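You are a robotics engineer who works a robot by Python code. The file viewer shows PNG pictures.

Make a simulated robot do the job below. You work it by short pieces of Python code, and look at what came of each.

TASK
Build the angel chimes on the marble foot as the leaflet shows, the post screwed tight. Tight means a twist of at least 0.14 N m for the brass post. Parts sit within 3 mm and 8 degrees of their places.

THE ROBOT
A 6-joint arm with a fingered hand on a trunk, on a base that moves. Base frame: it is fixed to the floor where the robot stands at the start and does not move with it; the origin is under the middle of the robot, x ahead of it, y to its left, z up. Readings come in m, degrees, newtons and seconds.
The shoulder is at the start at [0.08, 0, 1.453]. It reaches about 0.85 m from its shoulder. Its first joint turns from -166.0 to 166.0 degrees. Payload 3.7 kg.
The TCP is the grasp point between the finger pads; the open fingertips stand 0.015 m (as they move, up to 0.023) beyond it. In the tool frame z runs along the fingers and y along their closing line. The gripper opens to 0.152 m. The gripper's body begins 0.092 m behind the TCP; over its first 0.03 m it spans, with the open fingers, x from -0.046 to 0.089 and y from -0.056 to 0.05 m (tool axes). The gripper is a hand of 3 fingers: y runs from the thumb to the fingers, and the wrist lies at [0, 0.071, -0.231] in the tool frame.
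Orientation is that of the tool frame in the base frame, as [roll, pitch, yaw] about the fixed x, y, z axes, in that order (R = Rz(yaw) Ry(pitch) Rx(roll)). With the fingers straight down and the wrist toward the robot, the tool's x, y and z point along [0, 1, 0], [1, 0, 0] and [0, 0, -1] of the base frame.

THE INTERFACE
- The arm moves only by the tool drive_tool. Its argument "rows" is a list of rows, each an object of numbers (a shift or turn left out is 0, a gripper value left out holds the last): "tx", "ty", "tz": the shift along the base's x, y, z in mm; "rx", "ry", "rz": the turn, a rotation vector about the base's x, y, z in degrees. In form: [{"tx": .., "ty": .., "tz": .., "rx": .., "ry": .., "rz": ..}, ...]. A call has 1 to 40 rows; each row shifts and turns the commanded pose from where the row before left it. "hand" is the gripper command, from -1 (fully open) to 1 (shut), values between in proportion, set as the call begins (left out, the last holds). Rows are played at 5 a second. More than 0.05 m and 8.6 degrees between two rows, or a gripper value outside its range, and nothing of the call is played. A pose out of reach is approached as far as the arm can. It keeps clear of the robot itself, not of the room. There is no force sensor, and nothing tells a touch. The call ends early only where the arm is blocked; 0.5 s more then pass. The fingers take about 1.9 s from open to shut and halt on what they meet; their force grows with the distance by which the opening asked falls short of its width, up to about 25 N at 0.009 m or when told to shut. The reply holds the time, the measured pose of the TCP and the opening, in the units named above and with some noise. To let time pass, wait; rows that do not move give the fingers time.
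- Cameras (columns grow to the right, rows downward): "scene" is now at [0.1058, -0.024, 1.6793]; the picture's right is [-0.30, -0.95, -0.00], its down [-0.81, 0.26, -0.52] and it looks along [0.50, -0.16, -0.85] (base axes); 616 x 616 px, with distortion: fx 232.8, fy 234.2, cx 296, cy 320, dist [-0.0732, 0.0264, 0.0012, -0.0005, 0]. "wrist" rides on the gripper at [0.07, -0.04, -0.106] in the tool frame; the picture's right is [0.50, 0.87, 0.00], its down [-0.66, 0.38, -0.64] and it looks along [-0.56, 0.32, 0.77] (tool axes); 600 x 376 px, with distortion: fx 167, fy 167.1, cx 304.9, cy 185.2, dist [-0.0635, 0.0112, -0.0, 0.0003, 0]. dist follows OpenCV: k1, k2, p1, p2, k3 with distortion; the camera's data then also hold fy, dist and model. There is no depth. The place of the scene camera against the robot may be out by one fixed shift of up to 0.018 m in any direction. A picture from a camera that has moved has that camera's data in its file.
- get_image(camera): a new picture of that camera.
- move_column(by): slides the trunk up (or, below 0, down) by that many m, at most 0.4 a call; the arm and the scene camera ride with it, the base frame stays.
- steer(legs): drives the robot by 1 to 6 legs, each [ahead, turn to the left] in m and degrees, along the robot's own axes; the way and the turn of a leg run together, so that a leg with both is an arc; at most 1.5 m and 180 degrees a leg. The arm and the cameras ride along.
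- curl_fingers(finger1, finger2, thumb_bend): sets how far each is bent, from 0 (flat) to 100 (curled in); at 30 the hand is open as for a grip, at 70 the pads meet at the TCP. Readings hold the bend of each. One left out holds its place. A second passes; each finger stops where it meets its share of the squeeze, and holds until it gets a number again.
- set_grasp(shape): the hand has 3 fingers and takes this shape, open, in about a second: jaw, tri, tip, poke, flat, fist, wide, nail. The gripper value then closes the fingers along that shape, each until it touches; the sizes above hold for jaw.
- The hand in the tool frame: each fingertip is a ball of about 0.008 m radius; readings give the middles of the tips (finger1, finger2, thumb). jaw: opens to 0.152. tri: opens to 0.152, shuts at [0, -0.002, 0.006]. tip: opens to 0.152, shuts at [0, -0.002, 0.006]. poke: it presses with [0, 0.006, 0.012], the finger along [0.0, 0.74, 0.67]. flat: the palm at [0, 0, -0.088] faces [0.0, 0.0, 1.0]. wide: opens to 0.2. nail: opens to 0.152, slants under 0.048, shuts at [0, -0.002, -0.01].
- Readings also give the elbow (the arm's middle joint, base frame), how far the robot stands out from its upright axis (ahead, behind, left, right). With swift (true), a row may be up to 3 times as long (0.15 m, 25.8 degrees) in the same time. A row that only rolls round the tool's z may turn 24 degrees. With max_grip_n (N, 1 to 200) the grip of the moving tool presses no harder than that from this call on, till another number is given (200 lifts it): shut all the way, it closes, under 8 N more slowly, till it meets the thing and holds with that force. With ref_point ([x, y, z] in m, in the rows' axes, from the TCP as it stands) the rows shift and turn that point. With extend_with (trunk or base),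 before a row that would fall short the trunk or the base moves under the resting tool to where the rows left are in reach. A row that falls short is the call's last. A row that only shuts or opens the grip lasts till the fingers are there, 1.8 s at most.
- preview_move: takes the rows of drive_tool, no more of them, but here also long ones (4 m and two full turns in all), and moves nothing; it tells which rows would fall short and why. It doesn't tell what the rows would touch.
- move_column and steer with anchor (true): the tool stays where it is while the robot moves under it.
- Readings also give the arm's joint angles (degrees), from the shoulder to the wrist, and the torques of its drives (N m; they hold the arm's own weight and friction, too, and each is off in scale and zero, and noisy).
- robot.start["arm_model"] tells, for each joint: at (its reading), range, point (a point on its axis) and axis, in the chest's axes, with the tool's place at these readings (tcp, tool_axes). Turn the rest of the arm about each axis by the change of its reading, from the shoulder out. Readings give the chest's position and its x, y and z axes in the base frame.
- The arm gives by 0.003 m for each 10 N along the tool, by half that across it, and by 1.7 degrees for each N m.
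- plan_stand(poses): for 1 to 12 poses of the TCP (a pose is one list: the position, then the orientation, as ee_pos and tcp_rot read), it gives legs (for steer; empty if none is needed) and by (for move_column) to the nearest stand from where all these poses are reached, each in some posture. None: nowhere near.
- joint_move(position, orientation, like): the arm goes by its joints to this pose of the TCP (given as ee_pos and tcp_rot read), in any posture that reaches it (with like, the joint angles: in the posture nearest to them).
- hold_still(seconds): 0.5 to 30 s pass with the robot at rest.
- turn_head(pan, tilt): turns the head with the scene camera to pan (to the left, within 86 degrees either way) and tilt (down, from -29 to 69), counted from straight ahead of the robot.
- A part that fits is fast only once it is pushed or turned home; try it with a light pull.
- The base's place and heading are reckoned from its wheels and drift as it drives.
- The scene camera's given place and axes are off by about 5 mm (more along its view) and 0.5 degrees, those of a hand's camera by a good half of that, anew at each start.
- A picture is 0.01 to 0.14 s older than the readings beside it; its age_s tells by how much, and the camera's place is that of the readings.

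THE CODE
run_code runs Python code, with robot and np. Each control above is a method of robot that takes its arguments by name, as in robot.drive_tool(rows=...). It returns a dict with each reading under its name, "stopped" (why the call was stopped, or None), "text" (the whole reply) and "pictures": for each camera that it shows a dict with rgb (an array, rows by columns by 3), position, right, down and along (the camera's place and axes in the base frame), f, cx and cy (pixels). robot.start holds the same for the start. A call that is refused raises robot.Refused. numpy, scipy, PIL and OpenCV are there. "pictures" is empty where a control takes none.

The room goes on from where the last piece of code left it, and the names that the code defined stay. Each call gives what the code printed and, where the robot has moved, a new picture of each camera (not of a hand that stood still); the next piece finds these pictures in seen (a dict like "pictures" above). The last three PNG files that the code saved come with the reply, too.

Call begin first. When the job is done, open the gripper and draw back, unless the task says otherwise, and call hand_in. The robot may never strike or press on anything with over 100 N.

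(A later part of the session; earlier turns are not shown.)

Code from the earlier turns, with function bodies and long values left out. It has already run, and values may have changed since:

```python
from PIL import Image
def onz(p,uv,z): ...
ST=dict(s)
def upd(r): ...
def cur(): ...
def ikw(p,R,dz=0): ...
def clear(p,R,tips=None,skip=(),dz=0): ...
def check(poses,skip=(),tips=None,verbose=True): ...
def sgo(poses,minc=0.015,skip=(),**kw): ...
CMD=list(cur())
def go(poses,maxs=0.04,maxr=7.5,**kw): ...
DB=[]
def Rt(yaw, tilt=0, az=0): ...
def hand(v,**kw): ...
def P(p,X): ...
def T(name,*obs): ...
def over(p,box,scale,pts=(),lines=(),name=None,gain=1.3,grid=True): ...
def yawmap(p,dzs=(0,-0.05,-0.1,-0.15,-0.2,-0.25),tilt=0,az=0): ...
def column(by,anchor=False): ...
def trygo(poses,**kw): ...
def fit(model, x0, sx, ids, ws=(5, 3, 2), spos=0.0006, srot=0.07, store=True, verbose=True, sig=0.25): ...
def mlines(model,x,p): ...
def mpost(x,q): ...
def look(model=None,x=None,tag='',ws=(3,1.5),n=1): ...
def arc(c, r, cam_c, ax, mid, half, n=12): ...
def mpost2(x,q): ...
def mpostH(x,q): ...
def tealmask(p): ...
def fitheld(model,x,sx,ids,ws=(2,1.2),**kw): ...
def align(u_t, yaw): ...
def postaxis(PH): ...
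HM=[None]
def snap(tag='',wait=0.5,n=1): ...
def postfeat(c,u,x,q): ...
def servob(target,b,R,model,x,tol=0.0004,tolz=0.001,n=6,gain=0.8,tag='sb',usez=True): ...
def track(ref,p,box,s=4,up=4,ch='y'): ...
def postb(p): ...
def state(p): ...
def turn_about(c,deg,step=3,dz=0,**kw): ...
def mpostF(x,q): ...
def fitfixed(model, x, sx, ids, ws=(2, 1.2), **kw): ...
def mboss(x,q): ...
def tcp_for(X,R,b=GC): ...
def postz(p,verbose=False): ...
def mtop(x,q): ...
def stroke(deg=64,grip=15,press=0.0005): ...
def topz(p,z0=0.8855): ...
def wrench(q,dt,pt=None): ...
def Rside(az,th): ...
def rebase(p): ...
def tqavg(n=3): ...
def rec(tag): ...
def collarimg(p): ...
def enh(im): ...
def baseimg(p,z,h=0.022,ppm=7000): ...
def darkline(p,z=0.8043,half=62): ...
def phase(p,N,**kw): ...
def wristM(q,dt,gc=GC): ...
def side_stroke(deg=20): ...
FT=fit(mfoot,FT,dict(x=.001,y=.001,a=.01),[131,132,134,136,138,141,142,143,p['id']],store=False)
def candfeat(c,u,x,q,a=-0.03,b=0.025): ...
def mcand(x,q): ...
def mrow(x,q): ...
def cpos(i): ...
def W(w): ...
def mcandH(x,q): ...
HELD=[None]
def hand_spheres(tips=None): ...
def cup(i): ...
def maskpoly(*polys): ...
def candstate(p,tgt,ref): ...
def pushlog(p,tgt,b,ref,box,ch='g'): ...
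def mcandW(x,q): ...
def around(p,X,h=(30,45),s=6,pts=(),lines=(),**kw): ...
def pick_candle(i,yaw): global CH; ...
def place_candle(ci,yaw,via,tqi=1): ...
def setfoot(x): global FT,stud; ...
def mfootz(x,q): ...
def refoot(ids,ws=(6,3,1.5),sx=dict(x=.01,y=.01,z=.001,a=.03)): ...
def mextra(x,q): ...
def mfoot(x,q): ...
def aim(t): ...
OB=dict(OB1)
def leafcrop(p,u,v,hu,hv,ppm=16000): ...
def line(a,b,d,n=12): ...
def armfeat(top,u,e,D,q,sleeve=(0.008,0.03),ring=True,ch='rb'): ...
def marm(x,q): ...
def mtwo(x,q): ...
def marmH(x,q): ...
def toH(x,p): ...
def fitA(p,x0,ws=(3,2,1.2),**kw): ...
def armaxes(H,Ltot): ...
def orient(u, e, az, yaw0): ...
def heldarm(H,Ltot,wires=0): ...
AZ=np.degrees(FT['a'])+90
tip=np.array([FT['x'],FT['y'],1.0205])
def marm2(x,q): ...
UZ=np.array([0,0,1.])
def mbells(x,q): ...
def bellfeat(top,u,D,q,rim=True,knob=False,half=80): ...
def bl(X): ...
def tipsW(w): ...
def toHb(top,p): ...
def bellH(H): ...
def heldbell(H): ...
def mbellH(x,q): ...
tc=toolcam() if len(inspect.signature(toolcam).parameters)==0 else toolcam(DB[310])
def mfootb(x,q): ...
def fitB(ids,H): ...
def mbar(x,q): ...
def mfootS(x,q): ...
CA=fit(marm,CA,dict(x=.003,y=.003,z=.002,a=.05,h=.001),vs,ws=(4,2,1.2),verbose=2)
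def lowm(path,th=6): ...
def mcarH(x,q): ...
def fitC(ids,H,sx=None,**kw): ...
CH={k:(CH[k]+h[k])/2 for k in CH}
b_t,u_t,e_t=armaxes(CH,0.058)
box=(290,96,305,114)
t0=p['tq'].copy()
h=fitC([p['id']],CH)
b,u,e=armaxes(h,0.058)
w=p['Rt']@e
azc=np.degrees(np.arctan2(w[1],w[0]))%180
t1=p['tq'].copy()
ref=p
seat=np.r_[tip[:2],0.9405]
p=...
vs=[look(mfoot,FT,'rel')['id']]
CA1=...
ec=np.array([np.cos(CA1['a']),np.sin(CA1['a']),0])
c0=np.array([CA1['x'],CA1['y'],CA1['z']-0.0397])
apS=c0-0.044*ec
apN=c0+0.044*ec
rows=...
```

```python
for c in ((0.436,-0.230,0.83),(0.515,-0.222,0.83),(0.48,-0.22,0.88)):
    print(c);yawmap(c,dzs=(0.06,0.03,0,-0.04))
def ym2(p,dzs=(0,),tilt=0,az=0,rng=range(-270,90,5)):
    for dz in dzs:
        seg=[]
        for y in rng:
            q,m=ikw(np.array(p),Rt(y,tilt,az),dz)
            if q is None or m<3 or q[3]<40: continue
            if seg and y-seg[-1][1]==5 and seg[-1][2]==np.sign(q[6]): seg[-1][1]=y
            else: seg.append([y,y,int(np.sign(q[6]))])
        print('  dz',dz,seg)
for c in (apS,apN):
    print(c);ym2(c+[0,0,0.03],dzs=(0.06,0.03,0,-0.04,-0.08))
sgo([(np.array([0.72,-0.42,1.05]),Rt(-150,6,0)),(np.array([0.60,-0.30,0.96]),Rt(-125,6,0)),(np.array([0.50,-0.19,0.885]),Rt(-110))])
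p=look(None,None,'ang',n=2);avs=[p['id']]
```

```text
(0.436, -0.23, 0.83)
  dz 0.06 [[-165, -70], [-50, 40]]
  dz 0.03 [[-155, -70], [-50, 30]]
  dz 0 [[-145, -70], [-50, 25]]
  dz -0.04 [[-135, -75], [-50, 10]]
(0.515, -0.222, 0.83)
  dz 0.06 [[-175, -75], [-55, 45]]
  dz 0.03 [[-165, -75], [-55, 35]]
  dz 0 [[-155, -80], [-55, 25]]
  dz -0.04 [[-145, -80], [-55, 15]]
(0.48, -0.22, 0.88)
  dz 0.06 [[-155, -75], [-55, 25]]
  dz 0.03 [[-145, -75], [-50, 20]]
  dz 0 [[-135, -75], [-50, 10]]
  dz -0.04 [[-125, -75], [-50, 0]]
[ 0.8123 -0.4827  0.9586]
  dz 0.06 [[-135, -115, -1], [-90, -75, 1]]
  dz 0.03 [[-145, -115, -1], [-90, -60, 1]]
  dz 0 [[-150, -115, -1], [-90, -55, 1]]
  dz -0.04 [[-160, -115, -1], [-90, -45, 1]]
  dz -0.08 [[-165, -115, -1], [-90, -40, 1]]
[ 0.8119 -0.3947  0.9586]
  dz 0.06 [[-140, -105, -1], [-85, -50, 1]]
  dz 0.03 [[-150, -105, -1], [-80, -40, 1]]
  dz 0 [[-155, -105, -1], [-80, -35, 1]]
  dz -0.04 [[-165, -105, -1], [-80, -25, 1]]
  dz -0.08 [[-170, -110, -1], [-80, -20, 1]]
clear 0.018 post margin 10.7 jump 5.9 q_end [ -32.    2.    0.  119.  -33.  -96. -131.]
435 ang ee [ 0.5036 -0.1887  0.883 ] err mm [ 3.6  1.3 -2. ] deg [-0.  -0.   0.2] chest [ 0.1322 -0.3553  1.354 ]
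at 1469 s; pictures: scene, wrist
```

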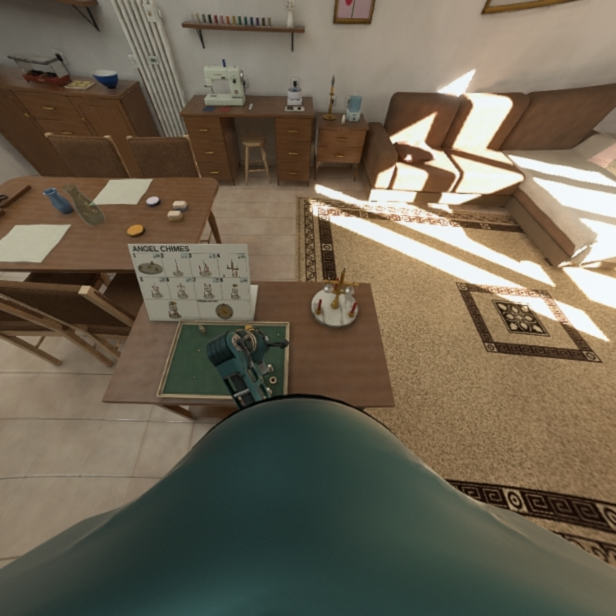

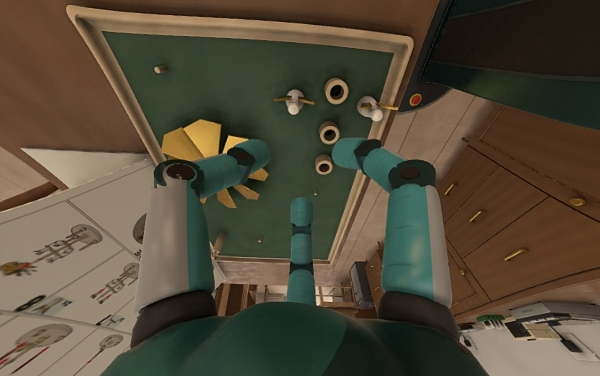

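```python
for tpp,R in (([0.50,-0.22,0.858],Rt(-110)),([0.47,-0.25,0.858],Rt(-135)),([0.50,-0.27,0.86],Rt(-100,20,90)),([0.45,-0.22,0.858],Rt(-80)),([0.47,-0.18,0.86],Rt(-110)),([0.46,-0.23,0.858],Rt(-165,22,20))):
    if trygo([(np.array(tpp),R)],minc=0.012): avs.append(look(None,None,'ang',n=2)['id'])
A1=np.array([0.436,-0.230,0.824]);A2=np.array([0.515,-0.222,0.824])
rows=[np.hstack([around(DB[i],X-[0,0,0.015],h=(28,30),s=6) for i in ii]) for X in (A1,A2) for ii in (avs[:4],(avs[4:]+avs[:4])[:4])]
Image.fromarray(np.vstack(rows[:2])).save('a.png');Image.fromarray(np.vstack(rows[2:])).save('b.png');print(avs)
```

```text
clear 0.016 a2 margin 20.4 jump 1.4 q_end [ -27.   -3.    0.  118.  -31.  -89. -132.]
436 ang ee [ 0.502  -0.2189  0.8565] err mm [ 2.   1.1 -1.5] deg [-0.  -0.   0.2] chest [ 0.1321 -0.3554  1.354 ]
clear 0.015 a2 margin 11.5 jump 2.5 q_end [ -28.   -5.    0.  120.  -40. -103. -113.]
437 ang ee [ 0.4716 -0.2492  0.8575] err mm [ 1.6  0.8 -0.5] deg [-0.21  0.07  0.5 ] chest [ 0.132  -0.3553  1.354 ]
clear 0.018 a1 margin 13.4 jump 4.5 q_end [   4.  -12.    0.  124.    8.  -72. -159.]
438 ang ee [ 0.5018 -0.2686  0.8604] err mm [1.8 1.4 0.4] deg [-0.07  0.09  0.36] chest [ 0.1322 -0.3552  1.354 ]
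clear 0.016 a1 margin 13.3 jump 3.4 q_end [ -28.  -14.    0.  128.  -15.  -77. -156.]
439 ang ee [ 0.4519 -0.221   0.8567] err mm [ 1.9 -1.  -1.3] deg [ 0.12 -0.08  0.2 ] chest [ 0.1321 -0.3552  1.354 ]
clear 0.014 a1 margin 18.8 jump 3.7 q_end [ -38.   -2.    0.  118.  -35.  -95. -124.]
440 ang ee [ 0.4719 -0.1803  0.8617] err mm [ 1.9 -0.3  1.7] deg [ 0.12 -0.26  0.3 ] chest [ 0.1321 -0.3552  1.354 ]
clear 0.005 a1 margin 5.0 jump 3.0 q_end [ -40.  -12.    0.  124.  -45. -110.  -66.]
path not safe
[435, 436, 437, 438, 439, 440]
at 1479 s; pictures: scene, wrist, a.png, b.png
```

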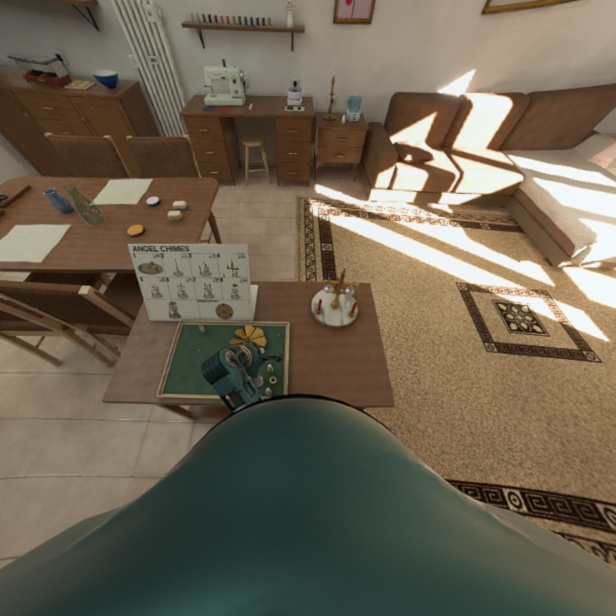

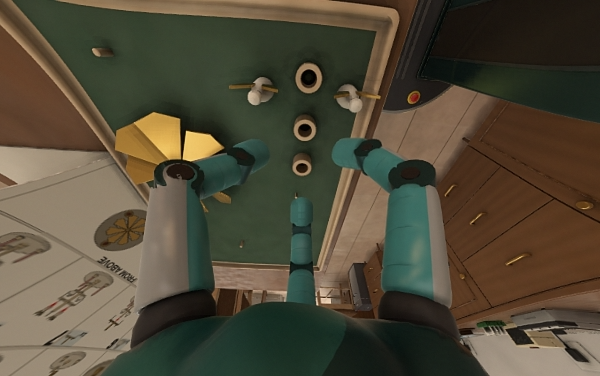

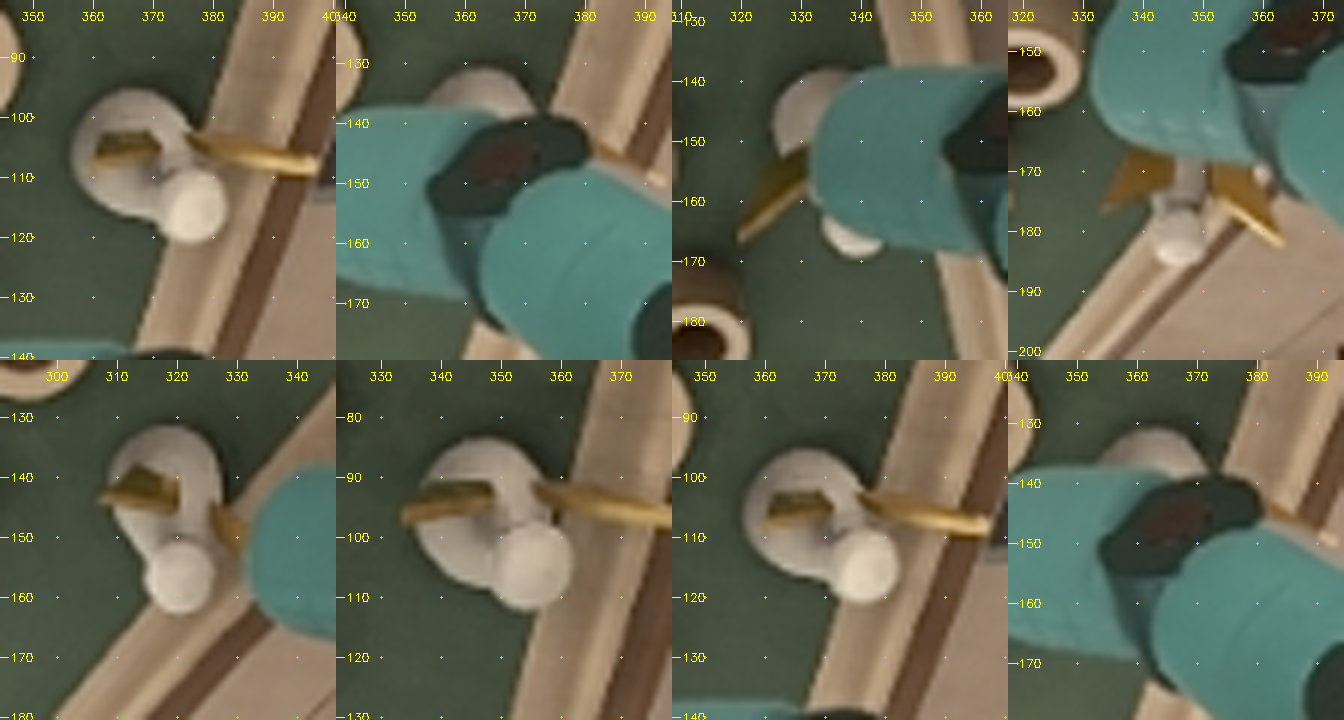

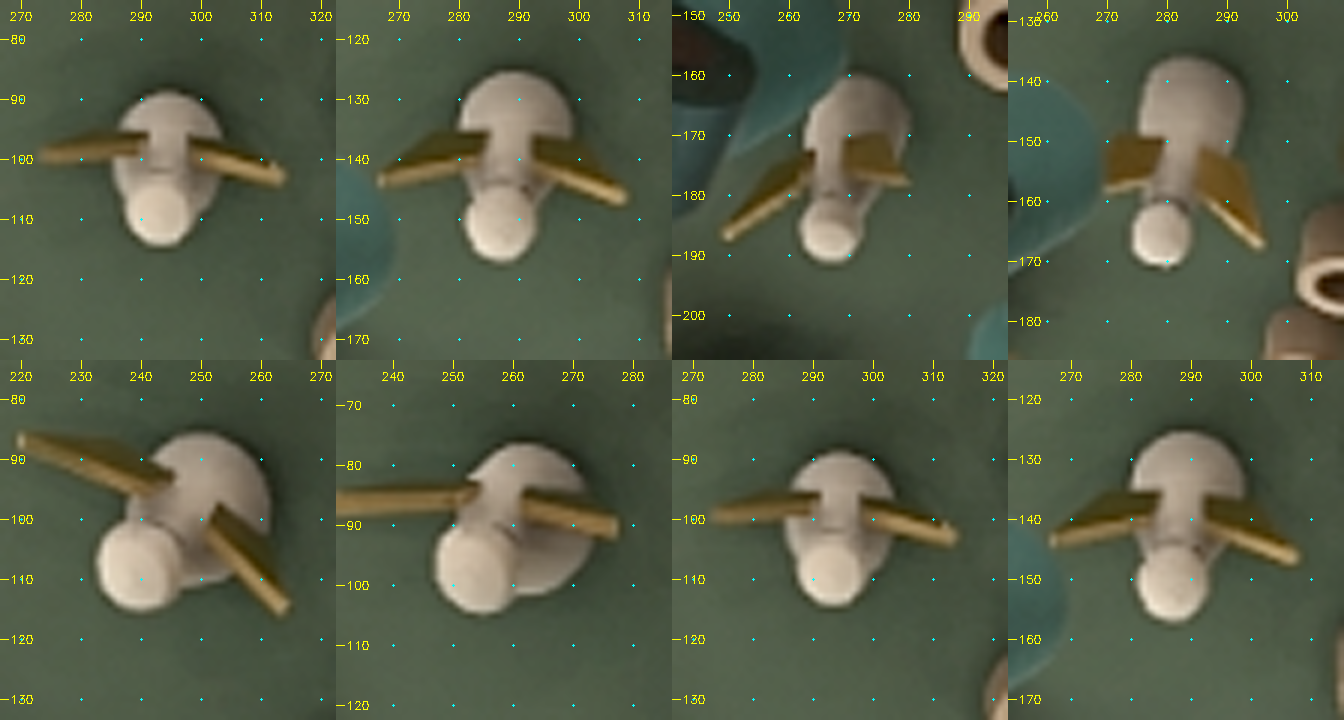

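```python
def sphsil(c,r,cam_c,up,mid=0,half=100,n=16):
    w=cam_c-c;D=np.linalg.norm(w);w/=D;cc=c+w*r*r/D;rr=r*np.sqrt(1-(r/D)**2)
    U=up-w*(up@w);U/=np.linalg.norm(U);V=np.cross(w,U);a=np.radians(np.linspace(mid-half,mid+half,n))[:,None]
    d=np.cos(a)*U+np.sin(a)*V;return cc+rr*d,d,-np.sin(a)*U+np.cos(a)*V
def angfeat(hc,u,D,q,head=True,half=75):
    F=[arc(hc-u*D['H'],D['R'],q['c'],u,0,half,18)+('y',-1)]
    if head: F.append(sphsil(hc,D['rh'],q['c'],u,0,D.get('hh',95))+('y',-1))
    return F
def mangs(x,q):
    F=[]
    for k in x['which']: F+=angfeat(np.array([x['x'+k],x['y'+k],x['z']]),UZ,x,q)
    return F
h2=T('h2',(435,(293,109.0)),(436,(287,151.3)),(437,(267,186.8)),(438,(279,165.8)),(439,(239.3,107.5)),(440,(253.8,97.0)))
h1=T('h1',(435,(376.5,114.8)),(438,(345.8,181.5)),(439,(320.3,156.5)),(440,(355,105)))
AN=fit(mangs,dict(x1=h1[0],y1=h1[1],x2=h2[0],y2=h2[1],z=h2[2],H=h2[2]-0.785,R=0.009,rh=0.0052,which='12'),dict(x1=.002,y1=.002,x2=.002,y2=.002,z=.002,H=.003,R=.002,rh=.001),avs,ws=(2.5,1.5,1.2),verbose=2)
wl=T('wl',(435,(273.4,99.3)),(436,(267.0,143.6)),(437,(249.5,186.7)),(439,(219.7,86.8)))
wr=T('wr',(435,(313.5,103.0)),(436,(307.6,146.4)),(437,(279.6,177.7)),(438,(295.8,167.3)),(439,(264.2,114.8)),(440,(277.3,90.3)))
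wli=T('wl inner top',(435,(290.5,98.0)),(436,(284.5,140.0)),(439,(243.5,95.3)))
wri=T('wr inner top',(435,(298.5,98.3)),(436,(292.5,140.2)),(439,(251,100.5)),(440,(261.5,87.5)))
h1=np.array([AN['x1'],AN['y1'],AN['z']]);h2=np.array([AN['x2'],AN['y2'],AN['z']])
for w in (wl,wr,wli,wri): print(((w-h2)*1e3).round(1))
print(np.degrees(np.arctan2(*(wl-wr)[1::-1])))
Image.fromarray(np.vstack([np.hstack([around(DB[i],h2-[0,0,0.012],h=(28,26),s=7,lines=mlines(mangs,AN,DB[i]),pts=[wl,wr,wli,wri],grid=False) for i in ii]) for ii in (avs[:3],avs[3:])])).save('a.png')
```

```text
h2 [ 0.5164 -0.2214  0.822 ] [[0.7, -0.2], [-0.9, -0.4], [-0.5, -0.7], [0.1, 0.3], [0.0, 1.1], [-0.0, 0.5]]
h1 [ 0.4374 -0.2308  0.8224] [[0.2, 0.3], [0.6, 0.0], [-0.1, 0.4], [-1.1, -0.5]]
edges 330 med px 0.070 x1=0.4368(0.38) y1=-0.2305(0.40) x2=0.5161(0.26) y2=-0.2217(0.43) z=0.8222(0.68) H=0.0365(0.24) R=0.0100(0.07) rh=0.0053(0.05)
[[-0.7   0.14  0.13 -0.01  0.02 -0.  ]
 [ 0.55 -0.08  0.1   0.    0.    0.  ]
 [ 0.52 -0.03 -0.12  0.01  0.   -0.02]
 [-0.37 -0.41  0.18 -0.01  0.01  0.01]
 [-0.15  0.25  0.28  0.    0.01  0.01]
 [ 0.24  0.12 -0.58 -0.01  0.03  0.  ]]
wl [ 0.5345 -0.2266  0.8234] [[0.2, 0.2], [-0.3, -0.1], [-0.2, -0.0], [0.2, 0.1]]
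wr [ 0.4986 -0.2299  0.8233] [[0.1, -0.0], [-0.1, 0.1], [-0.0, -0.2], [0.2, 0.1], [-0.3, -0.1], [-0.0, 0.1]]
wl inner top [ 0.5198 -0.2282  0.8135] [[0.3, -0.0], [0.1, -0.4], [-0.7, 0.2]]
wr inner top [ 0.5126 -0.2284  0.8121] [[-0.2, 0.6], [-0.2, -0.1], [0.1, 0.4], [0.1, -1.0]]
[18.4 -4.8  1.3]
[-17.5  -8.2   1.1]
[ 3.6 -6.5 -8.7]
[ -3.5  -6.7 -10.1]
5.362226844352261
at 1479 s; pictures: a.png
```

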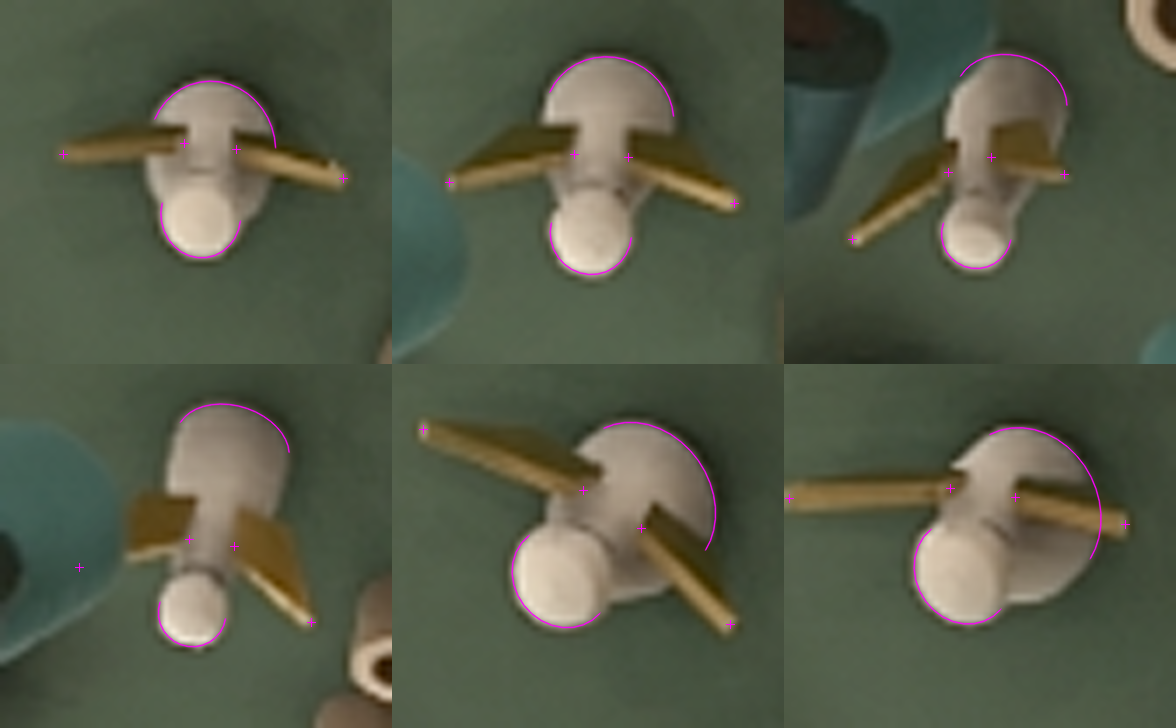

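```python
w1l=T('w1l',(435,(360.3,107.3)),(437,(319.8,166.3)),(438,(333.5,176.6)),(439,(307.5,143.7)),(440,(333.6,96.7)))
w1r=T('w1r',(435,(397,108.5)),(438,(363.3,182.3)))
print((w1l-h1)*1e3,(w1r-h1)*1e3,np.degrees(np.arctan2(*(w1l-w1r)[1::-1])))
for nm,h in (('A1',h1),('A2',h2)):
    for dz in (0.03,0.06,0.09,0.12):
        print(nm,dz,[(y,round(ikw(h+[0,0,0.02],Rt(y),dz)[1]),round(ikw(h+[0,0,0.005],Rt(y),dz)[1])) for y in (-175,-170,-165,-160)],ikw(h+[0,0,0.005],Rt(-165),dz)[0].round())
for y in (-108,-106,-104,-102): print(y,[ (round(ikw(apN+[0,0,z],Rt(y),dz)[1],1)) for dz in (0.03,0,-0.04) for z in (0.027,0.05)],ikw(apN+[0,0,0.027],Rt(y),0)[0].round())
print(robot.start['arm_model'])
```

```text
w1l [ 0.4556 -0.2338  0.8239] [[-0.5, 0.7], [0.2, -0.4], [-0.3, 0.3], [0.3, -0.3], [0.2, -0.5]]
w1r [ 0.4206 -0.2405  0.8236] [[0.2, -0.0], [-0.1, -0.1]]
[18.8492 -3.3669  1.7326] [-16.1483 -10.0362   1.4505] 10.789197945660838
A1 0.03 [(-175, -9, -6), (-170, -6, -4), (-165, -4, -1), (-160, -1, 1)] [ -35.   -3.    0.  105.  -38. -116.  -75.]
A1 0.06 [(-175, -4, -1), (-170, -1, 1), (-165, 1, 4), (-160, 4, 7)] [ -35.   -3.    0.   99.  -37. -111.  -71.]
A1 0.09 [(-175, 1, 4), (-170, 4, 7), (-165, 6, 9), (-160, 9, 12)] [ -35.   -3.    0.   91.  -35. -106.  -67.]
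A1 0.12 [(-175, 7, 10), (-170, 9, 12), (-165, 12, 15), (-160, 14, 17)] [ -35.   -1.    0.   83.  -34. -100.  -63.]
A2 0.03 [(-175, -3, 0), (-170, 0, 3), (-165, 3, 5), (-160, 6, 8)] [ -27.    8.    0.   91.  -39. -110.  -81.]
A2 0.06 [(-175, 3, 5), (-170, 5, 8), (-165, 8, 10), (-160, 10, 13)] [ -27.    8.    0.   85.  -38. -105.  -76.]
A2 0.09 [(-175, 8, 11), (-170, 10, 13), (-165, 13, 16), (-160, 16, 18)] [-27.   9.   0.  77. -37. -99. -72.]
A2 0.12 [(-175, 14, 17), (-170, 16, 19), (-165, 19, 22), (-160, 21, 24)] [-27.  11.   0.  68. -36. -93. -67.]
-108 [np.float64(8.3), np.float64(7.5), np.float64(7.3), np.float64(6.6), np.float64(6.2), np.float64(5.6)] [  10.   48.    0.   63.   -9.  -73. -165.]
-106 [np.float64(6.0), np.float64(5.3), np.float64(5.1), np.float64(4.6), np.float64(4.2), np.float64(3.7)] [  10.   48.    0.   64.   -8.  -73. -167.]
-104 [np.float64(3.6), np.float64(3.1), np.float64(2.9), np.float64(2.5), np.float64(2.1), np.float64(1.8)] [  11.   48.    0.   64.   -6.  -72. -169.]
-102 [np.float64(1.3), np.float64(0.8), np.float64(0.7), np.float64(0.4), np.float64(0.1), np.float64(-0.2)] [  11.   48.    0.   64.   -5.  -72. -171.]
{'at': [65.1, 36.76, 0.0, 64.81, -39.95, -114.76, -78.12], 'range': [[-164.0, 164.0], [-66.0, 124.0], [0.0, 0.0], [2.0, 147.0], [-164.0, 164.0], [-115.0, 55.0], [-172.0, 172.0]], 'point': [[0.08, 0.0002, 0.0983], [0.08, 0.0002, 0.0001], [0.1058, -0.0554, -0.082], [0.1778, -0.2106, -0.2523], [0.2153, -0.2914, -0.2699], [0.2887, -0.4495, -0.2341], [0.2437, -0.4495, -0.2878]], 'axis': [[0.0, -0.0002, -1.0], [-0.907, -0.421, 0.0001], [0.0, 0.0, 0.0], [-0.907, -0.421, 0.0001], [0.4125, -0.8886, 0.2008], [-0.7496, -0.2058, 0.629], [-0.6428, -0.0001, -0.766]], 'slides': [False, False, False, False, False, False, False], 'tcp': [0.218,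 -0.4495, -0.4647], 'tool_axes': [[0.0, 1.0, -0.0001], [1.0, 0.0, 0.0], [0.0, -0.0001, -1.0]]}
at 1479 s; pictures: none, as the robot has not moved
```

```python
OB['a1']=(h1[0],h1[1],0.02,0.828);OB['a2']=(h2[0],h2[1],0.02,0.828)
sgo([(np.array([0.50,-0.20,0.885]),Rt(-120))])
column(0.11,anchor=True)
hand(W(0.026))
Rg=Rt(-187);HC=np.array([0.0,0.0002,0.0052])
sgo([(np.array([0.51,-0.215,0.865]),Rt(-160)),(h2-Rg@HC+[0,0,0.03],Rg)],minc=0.008)
p=servob(h2+[0,0,0.03],HC,Rg,mangs,AN,n=1,tol=0.001,tolz=0.002)
over(p,(250,110,360,210),8,lines=mlines(mangs,AN,p),pts=[wl,wr],name='a.png');
```

```text
clear 0.024 a1 margin 13.8 jump 1.4 q_end [ -32.    3.    0.  118.  -37. -101. -124.]
t 1483.0 pos [0.5021, -0.1997, 0.8853] rot [-179.9, 0.2, -119.8] w 0.0566 bend [56.0, 56.0, 55.0] q [-31.4, -0.9, 0.0, 97.8, -36.2, -81.4, -110.3] chest [0.1313, -0.3525, 1.4633]
clear 0.015 a2 margin 3.7 jump 2.5 q_end [ -25.   13.    0.   74.  -31. -111.  -56.]
441 sb ee [ 0.5157 -0.2214  0.857 ] err mm [-0.4  0.5 -0.4] deg [ 0.09 -0.11  0.1 ] chest [ 0.1314 -0.3525  1.4633]
   off mm [ 1.43 -1.28 -0.45] deg [-0.11  0.12 -0.2 ]
442 sb ee [ 0.5172 -0.2218  0.8577] err mm [-0.1  1.1  0.7] deg [ 0.08 -0.21  0.1 ] chest [ 0.1312 -0.3525  1.4633]
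   off mm [-0.36 -0.2  -0.31] deg [-0.08  0.21 -0.21]
at 1489 s; pictures: scene, wrist, a.png
```

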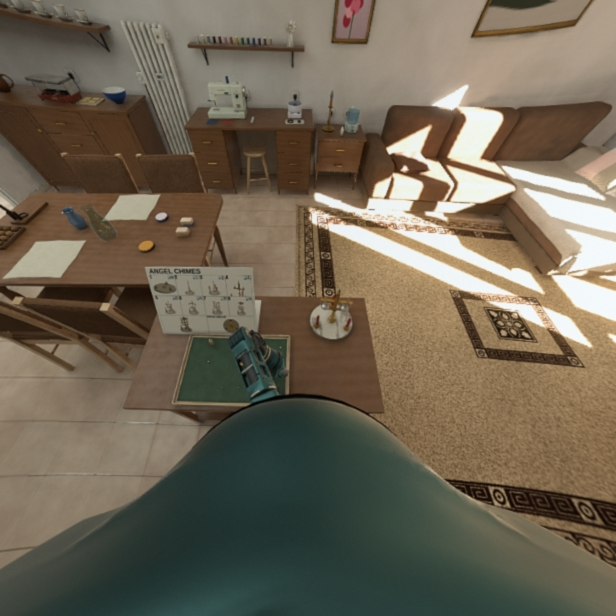

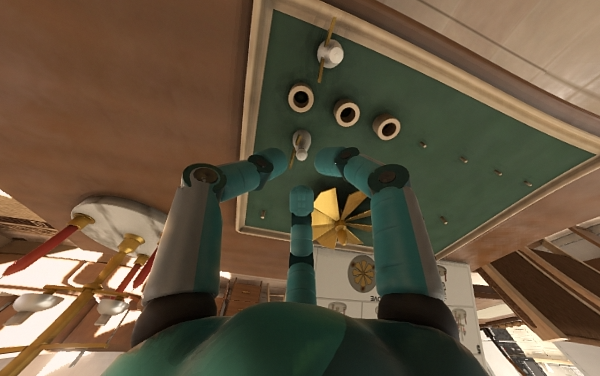

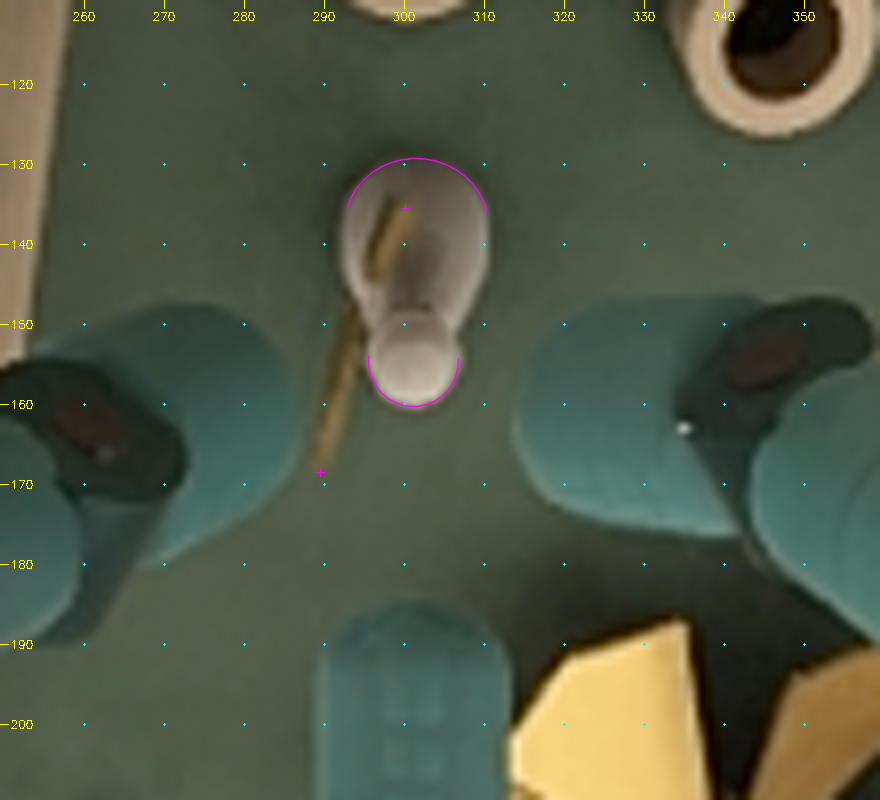

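```python
HC=np.array([0.0001,0.0003,0.0047])
go([(CMD[0]+[0,0,-0.027],CMD[1])],maxs=0.007)
p=servob(h2,HC,Rg,mangs,AN,n=4,tol=0.0005,tolz=0.0006,gain=0.65)
def toHa(hc,B,p):
    t=p['Rt'].T@(hc-p['t']);u=p['Rt'].T@UZ;e=p['Rt'].T@[np.cos(np.radians(B)),np.sin(np.radians(B)),0]
    return dict(AN,x=t[0],y=t[1],z=t[2],ax=u[0]/-u[2],ay=u[1]/-u[2],a=np.arctan2(e[1],e[0]))
def angH(H):
    u=np.array([H['ax'],H['ay'],-1.]);u/=np.linalg.norm(u);e=np.array([np.cos(H['a']),np.sin(H['a']),0]);e-=u*(e@u);e/=np.linalg.norm(e)
    return np.array([H['x'],H['y'],H['z']]),u,e
def wings(hc,u,e):
    n=np.cross(u,e);return [np.array([hc+e*0.0065+n*s*0.0035-u*0.0095,hc+e*0.0065+n*s*0.018+u*0.0012]) for s in (1,-1)]
def mangH(x,q):
    t,u,e=angH(x);return angfeat(q['t']+q['R']@t,q['R']@u,x,q)
def alines(H,p):
    t,u,e=angH(H);return mlines(mangH,H,p)+wings(p['t']+p['Rt']@t,p['Rt']@u,p['Rt']@e)
AH0=toHa(h2,-84.6,p);print(angH(AH0))
hand(W(0.0165));pa=look(None,None,'a2');print(ST['gripper_width'],ST['fingertips'])
Image.fromarray(np.hstack([over(q,(275,135,328,200),9,grid=False,lines=alines(AH0,q)) for q in (p,pa)])).save('a.png')
```

```text
443 sb ee [ 0.5167 -0.2222  0.8299] err mm [-0.6  0.7 -0.1] deg [ 0.08 -0.21  0.1 ] chest [ 0.1314 -0.3524  1.4633]
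   off mm [-0.49 -0.16 -3.76] deg [-0.06  0.2  -0.21]
444 sb ee [ 0.518  -0.2227  0.8278] err mm [1.1 0.3 0.2] deg [ 0.09 -0.11  0.1 ] chest [ 0.1313 -0.3525  1.4633]
   off mm [-0.43  0.46 -1.66] deg [-0.08  0.12 -0.2 ]
445 sb ee [ 0.5176 -0.2222  0.8277] err mm [0.9 0.5 1.2] deg [ 0.09 -0.11  0.1 ] chest [ 0.1313 -0.3525  1.4633]
   off mm [-0.48 -0.27 -1.03] deg [-0.06  0.11 -0.21]
446 sb ee [ 0.516  -0.224   0.8268] err mm [-0.3 -1.1  1. ] deg [ 0.09 -0.11  0.1 ] chest [ 0.1313 -0.3525  1.4633]
   off mm [ 0.76 -0.12 -0.29] deg [-0.06  0.11 -0.17]
447 sb ee [ 0.5171 -0.2208  0.8258] err mm [0.3 2.2 0.2] deg [ 0.08 -0.21  0.1 ] chest [ 0.1312 -0.3525  1.4633]
   off mm [-0.17 -1.01  0.29] deg [-0.05  0.19 -0.21]
(array([ 0.0002, -0.0007,  0.0044]), array([-0.0033,  0.0012, -1.    ]), array([-0.2112, -0.9774, -0.0005]))
448 a2 ee [ 0.5171 -0.2208  0.8261] err mm [0.3 2.2 0.5] deg [ 0.08 -0.21  0.1 ] chest [ 0.1312 -0.3525  1.4633]
0.0167 [[0.0103, 0.0051, 0.0043], [-0.0105, 0.0063, 0.0037], [-0.0002, -0.014, 0.0048]]
at 1496 s; pictures: scene, wrist, a.png
```

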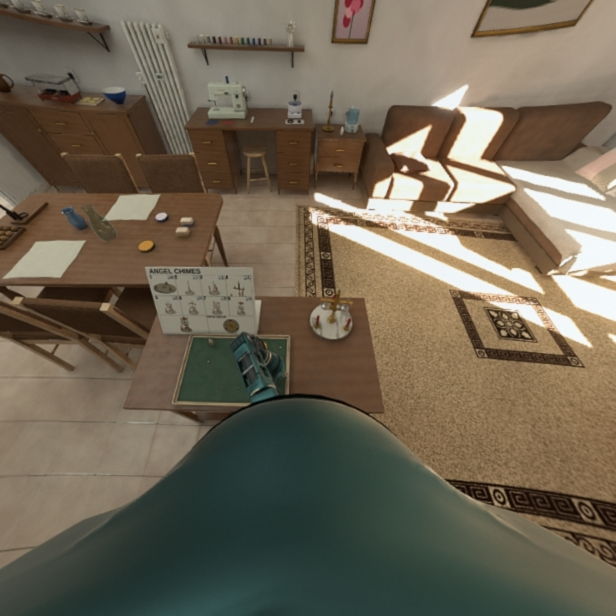

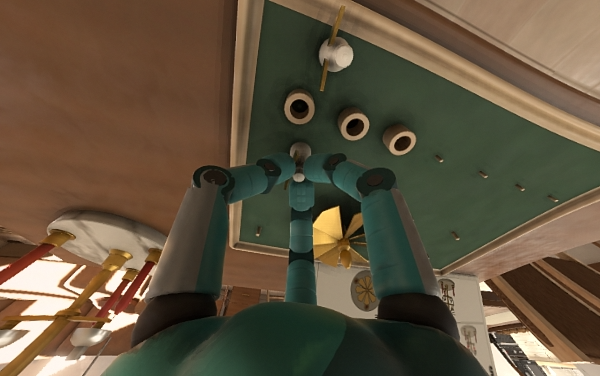

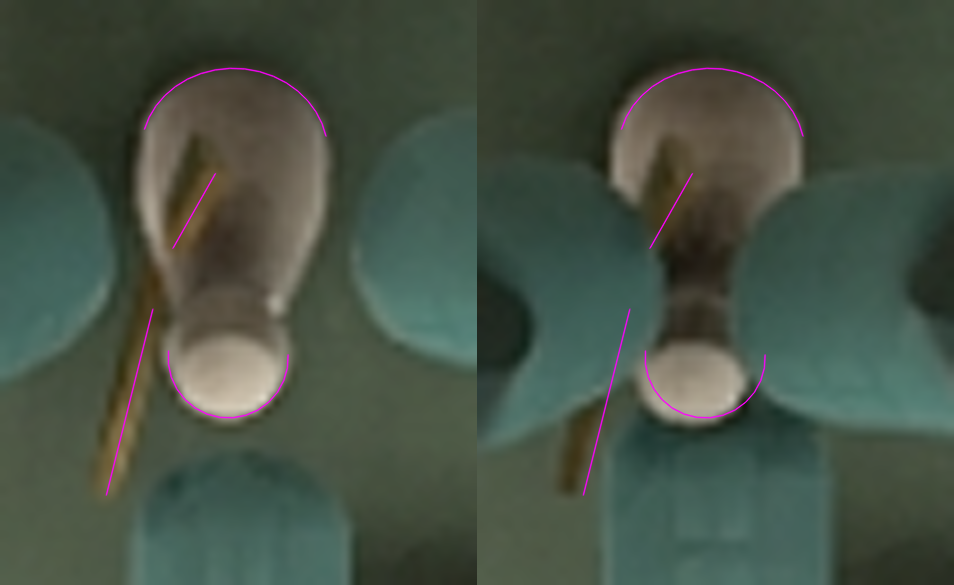

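```python
hand(W(0.0085));pb=look(None,None,'a2');print(ST['gripper_width'],ST['fingertips'],pb['tq'])
go([(CMD[0]+[0,0,0.006],CMD[1])],maxs=0.003);pc=look(None,None,'a2')
upd(robot.hold_still(seconds=3));pd=look(None,None,'a2');print(ST['gripper_width'],ST['fingertips'],pd['tq'])
Image.fromarray(np.hstack([over(q,(278,135,324,200),9,grid=False,lines=alines(AH0,q)) for q in (pb,pc,pd)])).save('a.png')
```

```text
449 a2 ee [ 0.517  -0.2209  0.8262] err mm [0.2 2.1 0.6] deg [ 0.08 -0.21  0.1 ] chest [ 0.1311 -0.3525  1.4633]
0.0151 [[0.0077, 0.0044, 0.0028], [-0.0084, 0.0045, 0.0031], [0.0008, -0.0117, 0.0035]] [ 0.22 12.7   0.36  4.36 -0.45 -0.28  0.02]
450 a2 ee [ 0.517  -0.2228  0.8332] err mm [0.2 0.2 1.6] deg [ 0.09 -0.11  0.1 ] chest [ 0.1313 -0.3525  1.4633]
451 a2 ee [ 0.5171 -0.2227  0.8332] err mm [0.3 0.3 1.6] deg [ 0.09 -0.11  0.1 ] chest [ 0.1313 -0.3525  1.4633]
0.015 [[0.0077, 0.0044, 0.0028], [-0.0084, 0.0045, 0.0031], [0.0008, -0.0117, 0.0035]] [ 0.2  13.16  0.32  4.56 -0.51 -0.35  0.  ]
at 1503 s; pictures: scene, wrist, a.png
```

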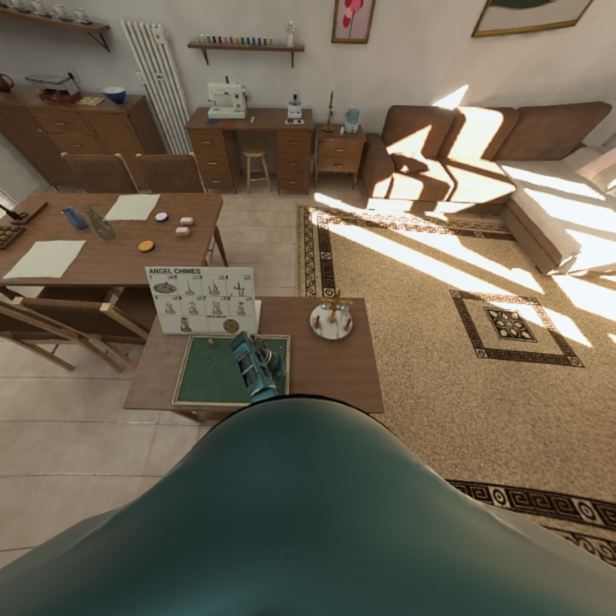

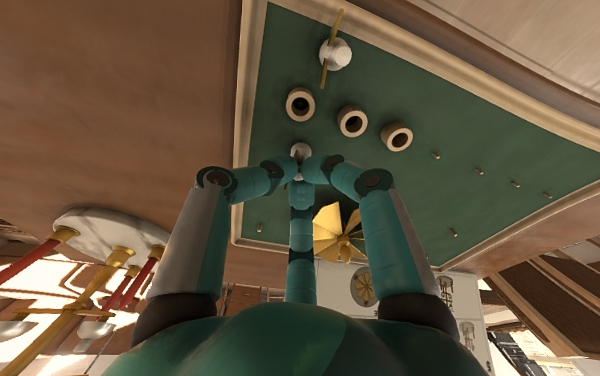

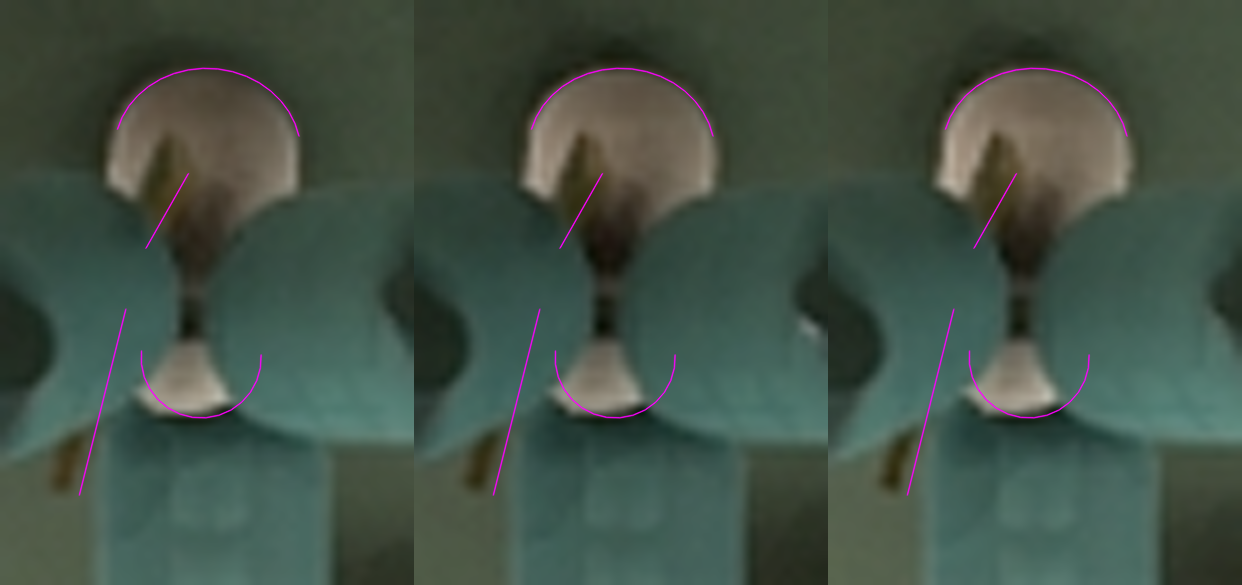

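```python
for k in range(3):
    go([(CMD[0]+[0.008,0,0.002],CMD[1]),(CMD[0]+[0,0,0.0],CMD[1])],maxs=0.009)
    upd(robot.hold_still(seconds=3))
    q=look(None,None,'a2');print(track(pc,q,(289,140,313,155),s=4),track(pc,q,(294,170,305,182),s=3),ST['gripper_width'],ST['fingertips'])
Image.fromarray(np.hstack([over(q_,(278,135,324,200),9,grid=True,lines=alines(AH0,q_)) for q_ in (pc,q)])).save('a.png')
```

```text
452 a2 ee [ 0.5169 -0.2222  0.8332] err mm [0.1 0.8 1.6] deg [ 0.09 -0.11  0.1 ] chest [ 0.1313 -0.3524  1.4648]
(array([-0.1722, -0.0215], dtype=float32), 0.9910343289375305) (array([ 0.2789, -0.0848], dtype=float32), 0.9916043281555176) 0.0151 [[0.0079, 0.0052, 0.0038], [-0.0084, 0.0045, 0.0031], [0.0008, -0.0117, 0.0035]]
453 a2 ee [ 0.5145 -0.2215  0.8331] err mm [-2.3  1.5  1.5] deg [ 0.09 -0.11  0.1 ] chest [ 0.1312 -0.353   1.4658]
(array([-0.4039,  0.0731], dtype=float32), 0.982787549495697) (array([ 0.4049, -0.188 ], dtype=float32), 0.9868946671485901) 0.0145 [[0.0079, 0.0052, 0.0038], [-0.0084, 0.0045, 0.0031], [0.0008, -0.0117, 0.0035]]
454 a2 ee [ 0.5178 -0.2222  0.8332] err mm [1.  0.8 1.6] deg [ 0.09 -0.11  0.1 ] chest [ 0.1312 -0.353   1.4658]
(array([-0.2172,  0.0868], dtype=float32), 0.9881306290626526) (array([ 0.3746, -0.103 ], dtype=float32), 0.984869658946991) 0.0151 [[0.0079, 0.0052, 0.0038], [-0.0084, 0.0045, 0.0031], [0.0008, -0.0117, 0.0035]]
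at 1515 s; pictures: scene, wrist, a.png
```

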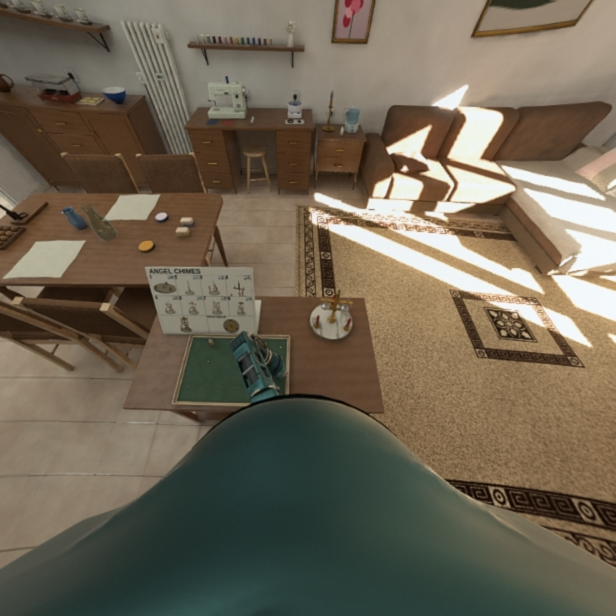

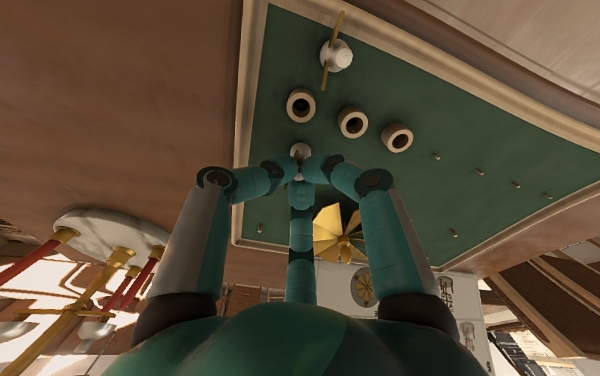

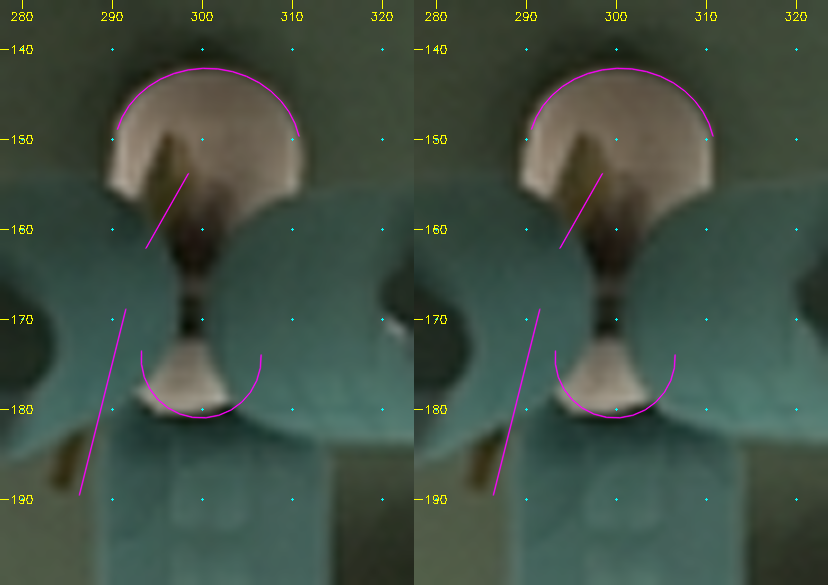

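```python
uv0=P(p,h2);hk=onz(tc,uv0+[-1.6,0.1],0.0044);print(uv0,hk)
def mangB(x,q):
    t,u,e=angH(x);return angfeat(q['t']+q['R']@t,q['R']@u,x,q,head=False,half=85)
def fitAn(ids,H,model=None,**kw):
    ms=[DB[i].pop('mask',None) for i in ids]
    try: return fit(model or mangB,H,dict(ax=.1,ay=.1),ids,ws=(2,1.2),store=False,**kw)
    finally:
        for i,m in zip(ids,ms):
            if m is not None: DB[i]['mask']=m
print(angH(fitAn([447],AH0)))
AH=fitAn([452,453,454],dict(AH0,x=hk[0],y=hk[1],z=hk[2]));t_t,u_t,e_t=angH(AH);print(t_t,u_t,e_t)
def heldang(H):
    t,u,e=angH(H);S=[np.r_[t-u*z,0.01] for z in (0.012,0.02,0.028)]
    for w in wings(t,u,e): S+=[np.r_[w[0]*(1-a)+w[1]*a,0.002] for a in (0.3,0.65,1)]
    return S
HELD[0]=heldang(AH);OB.pop('a2');HM[0]=maskpoly([(284,136),(318,136),(318,195),(278,195)])
sgo([(CMD[0]+[0,0,0.035],CMD[1]),(np.array([0.53,-0.24,0.89]),Rt(-165))],minc=0.003)
sgo([(np.array([0.58,-0.28,0.93]),Rt(-130,3,0)),(np.array([0.62,-0.31,0.98]),Rt(-120,3,0))],minc=0.015)
column(-0.12,anchor=True)
Rp=align(u_t,-105);b_t=t_t-u_t*AH['H'];w=Rp@e_t;print('B',np.degrees(np.arctan2(w[1],w[0])))
tp=apN+[0,0,0.035]-Rp@b_t
path=[(np.array([0.72,-0.34,1.03]),Rt(-112)),(np.r_[tp[0]-0.01,tp[1]+0.025,1.045],Rp),(tp,Rp)]
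check(path);lowm(path,3)
for dep in (0,0.007,0.0147): print(dep,clear(apN-[0,0,dep]-Rp@b_t,Rp,None,skip=[k for k in OB if k.startswith('cb')]))
```

```text
[299.8576 174.2682] [-0.0006 -0.0018  0.0044]
edges 18 med px 0.086 ax=-0.0021(2.79) ay=0.0034(2.61)
(array([ 0.0002, -0.0007,  0.0044]), array([-0.0021,  0.0034, -1.    ]), array([-0.2112, -0.9774, -0.0029]))
edges 54 med px 0.067 ax=-0.0195(1.60) ay=-0.0209(1.51)
[-0.0006 -0.0018  0.0044] [-0.0195 -0.0208 -0.9996] [-0.2108 -0.9772  0.0245]
clear 0.009 tab margin 2.5 jump 3.1 q_end [ -23.    9.    0.   87.  -38. -104.  -81.]
clear 0.061 tab margin 12.7 jump 3.4 q_end [  -5.    9.    0.  104.  -26.  -80. -140.]
t 1522.4 pos [0.6194, -0.3081, 0.9807] rot [-177.7, 1.6, -119.9] w 0.0153 bend [71.0, 70.0, 66.0] q [-4.7, 19.3, 0.0, 119.9, -25.7, -103.4, -151.0] chest [0.1324, -0.355, 1.3447]
B -2.819651941355169
clear 0.023 post margin 2.9 jump 2.8 q_end [  11.   50.    0.   72.   -6.  -82. -169.]
([0.81, -0.395, 1.034], 3, [11.0, 50.0, 0.0, 72.0, -6.0, -82.0, -169.0])
0 (np.float64(0.017608779335780048), 'barm', array([  11.0837,   47.5186,    0.    ,   69.1946,   -5.961 ,  -76.3357, -168.4742]), np.float64(3.525791985394733))
0.007 (np.float64(0.017608779335780048), 'barm', array([  11.0682,   47.0619,    0.    ,   68.5505,   -6.0004,  -75.2422, -168.3416]), np.float64(3.658411173574194))
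0.0147 (np.float64(0.017608779335780048), 'barm', array([  11.0511,   46.5856,    0.    ,   67.7921,   -6.0475,  -74.0159, -168.1912]), np.float64(3.808758637673037))
at 1522 s; pictures: scene, wrist
```

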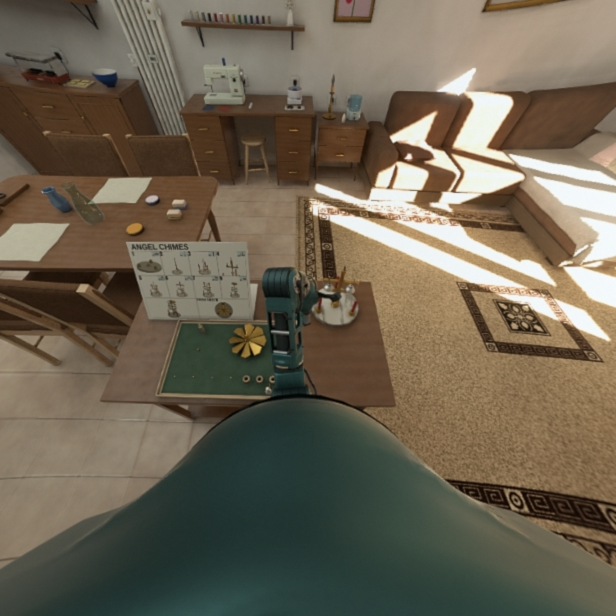

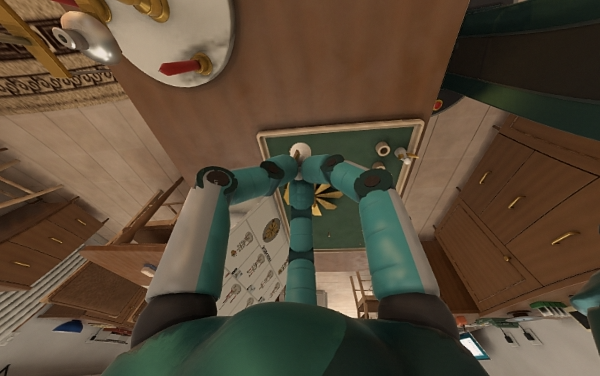

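```python
Rp=align(u_t,-104);tp=apN+[0,0,0.03]-Rp@b_t
path=[(np.array([0.72,-0.34,1.03]),Rt(-112)),(np.r_[tp[0]-0.01,tp[1]+0.025,1.04],align(u_t,-106))]
sgo(path,minc=0.012);q1=look(mfoot,FT,'a2',n=2)
sgo([(tp,Rp)],minc=0.012)
p=servob(apN+[0,0,0.03],b_t,Rp,mfoot,FT,n=1,tol=0.001,tolz=0.002)
fitAn([q1['id']],AH);AH2=fitAn([p['id']],AH)
x=fitfixed(marm2,CA1,dict(x=.0005,y=.0005,a=.05),[q1['id'],p['id']],ws=(2,1.2));print(np.degrees(x['a']))
Image.fromarray(np.hstack([over(q,(265,40,345,200),6,lines=alines(AH2,q)+mlines(marm2,CA1,q),pts=[apN,apS,tip],grid=False) for q in (q1,p)])).save('a.png')
```

```text
clear 0.042 cb6 margin 5.7 jump 2.9 q_end [   8.   49.    0.   76.   -8.  -85. -166.]
455 a2 ee [ 0.8007 -0.3731  1.0411] err mm [ 0.7 -3.2  1.1] deg [ 0.05 -0.12 -0.11] chest [ 0.1327 -0.3552  1.3447]
clear 0.021 post margin 2.0 jump 1.6 q_end [  11.   50.    0.   72.   -5.  -81. -170.]
456 sb ee [ 0.8111 -0.3972  1.0333] err mm [ 1.1 -2.3  3.8] deg [-0.19 -0.27 -0.12] chest [ 0.1326 -0.3552  1.3447]
   off mm [-0.41  2.33 -3.91] deg [0.23 0.21 0.09]
457 sb ee [ 0.8115 -0.3944  1.0278] err mm [ 1.8 -1.3  1.5] deg [-0.21 -0.36 -0.12] chest [ 0.1325 -0.355   1.3447]
   off mm [ 0.18 -0.16  0.6 ] deg [0.24 0.27 0.1 ]
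edges 18 med px 0.057 ax=-0.0184(2.69) ay=-0.0249(2.61)
edges 17 med px 0.067 ax=-0.0111(2.87) ay=-0.0324(2.83)
edges 91 med px 0.152 x=0.8123(0.04) y=-0.4389(0.09) a=1.5743(1.00)
90.20162453248577
at 1527 s; pictures: scene, wrist, a.png
```

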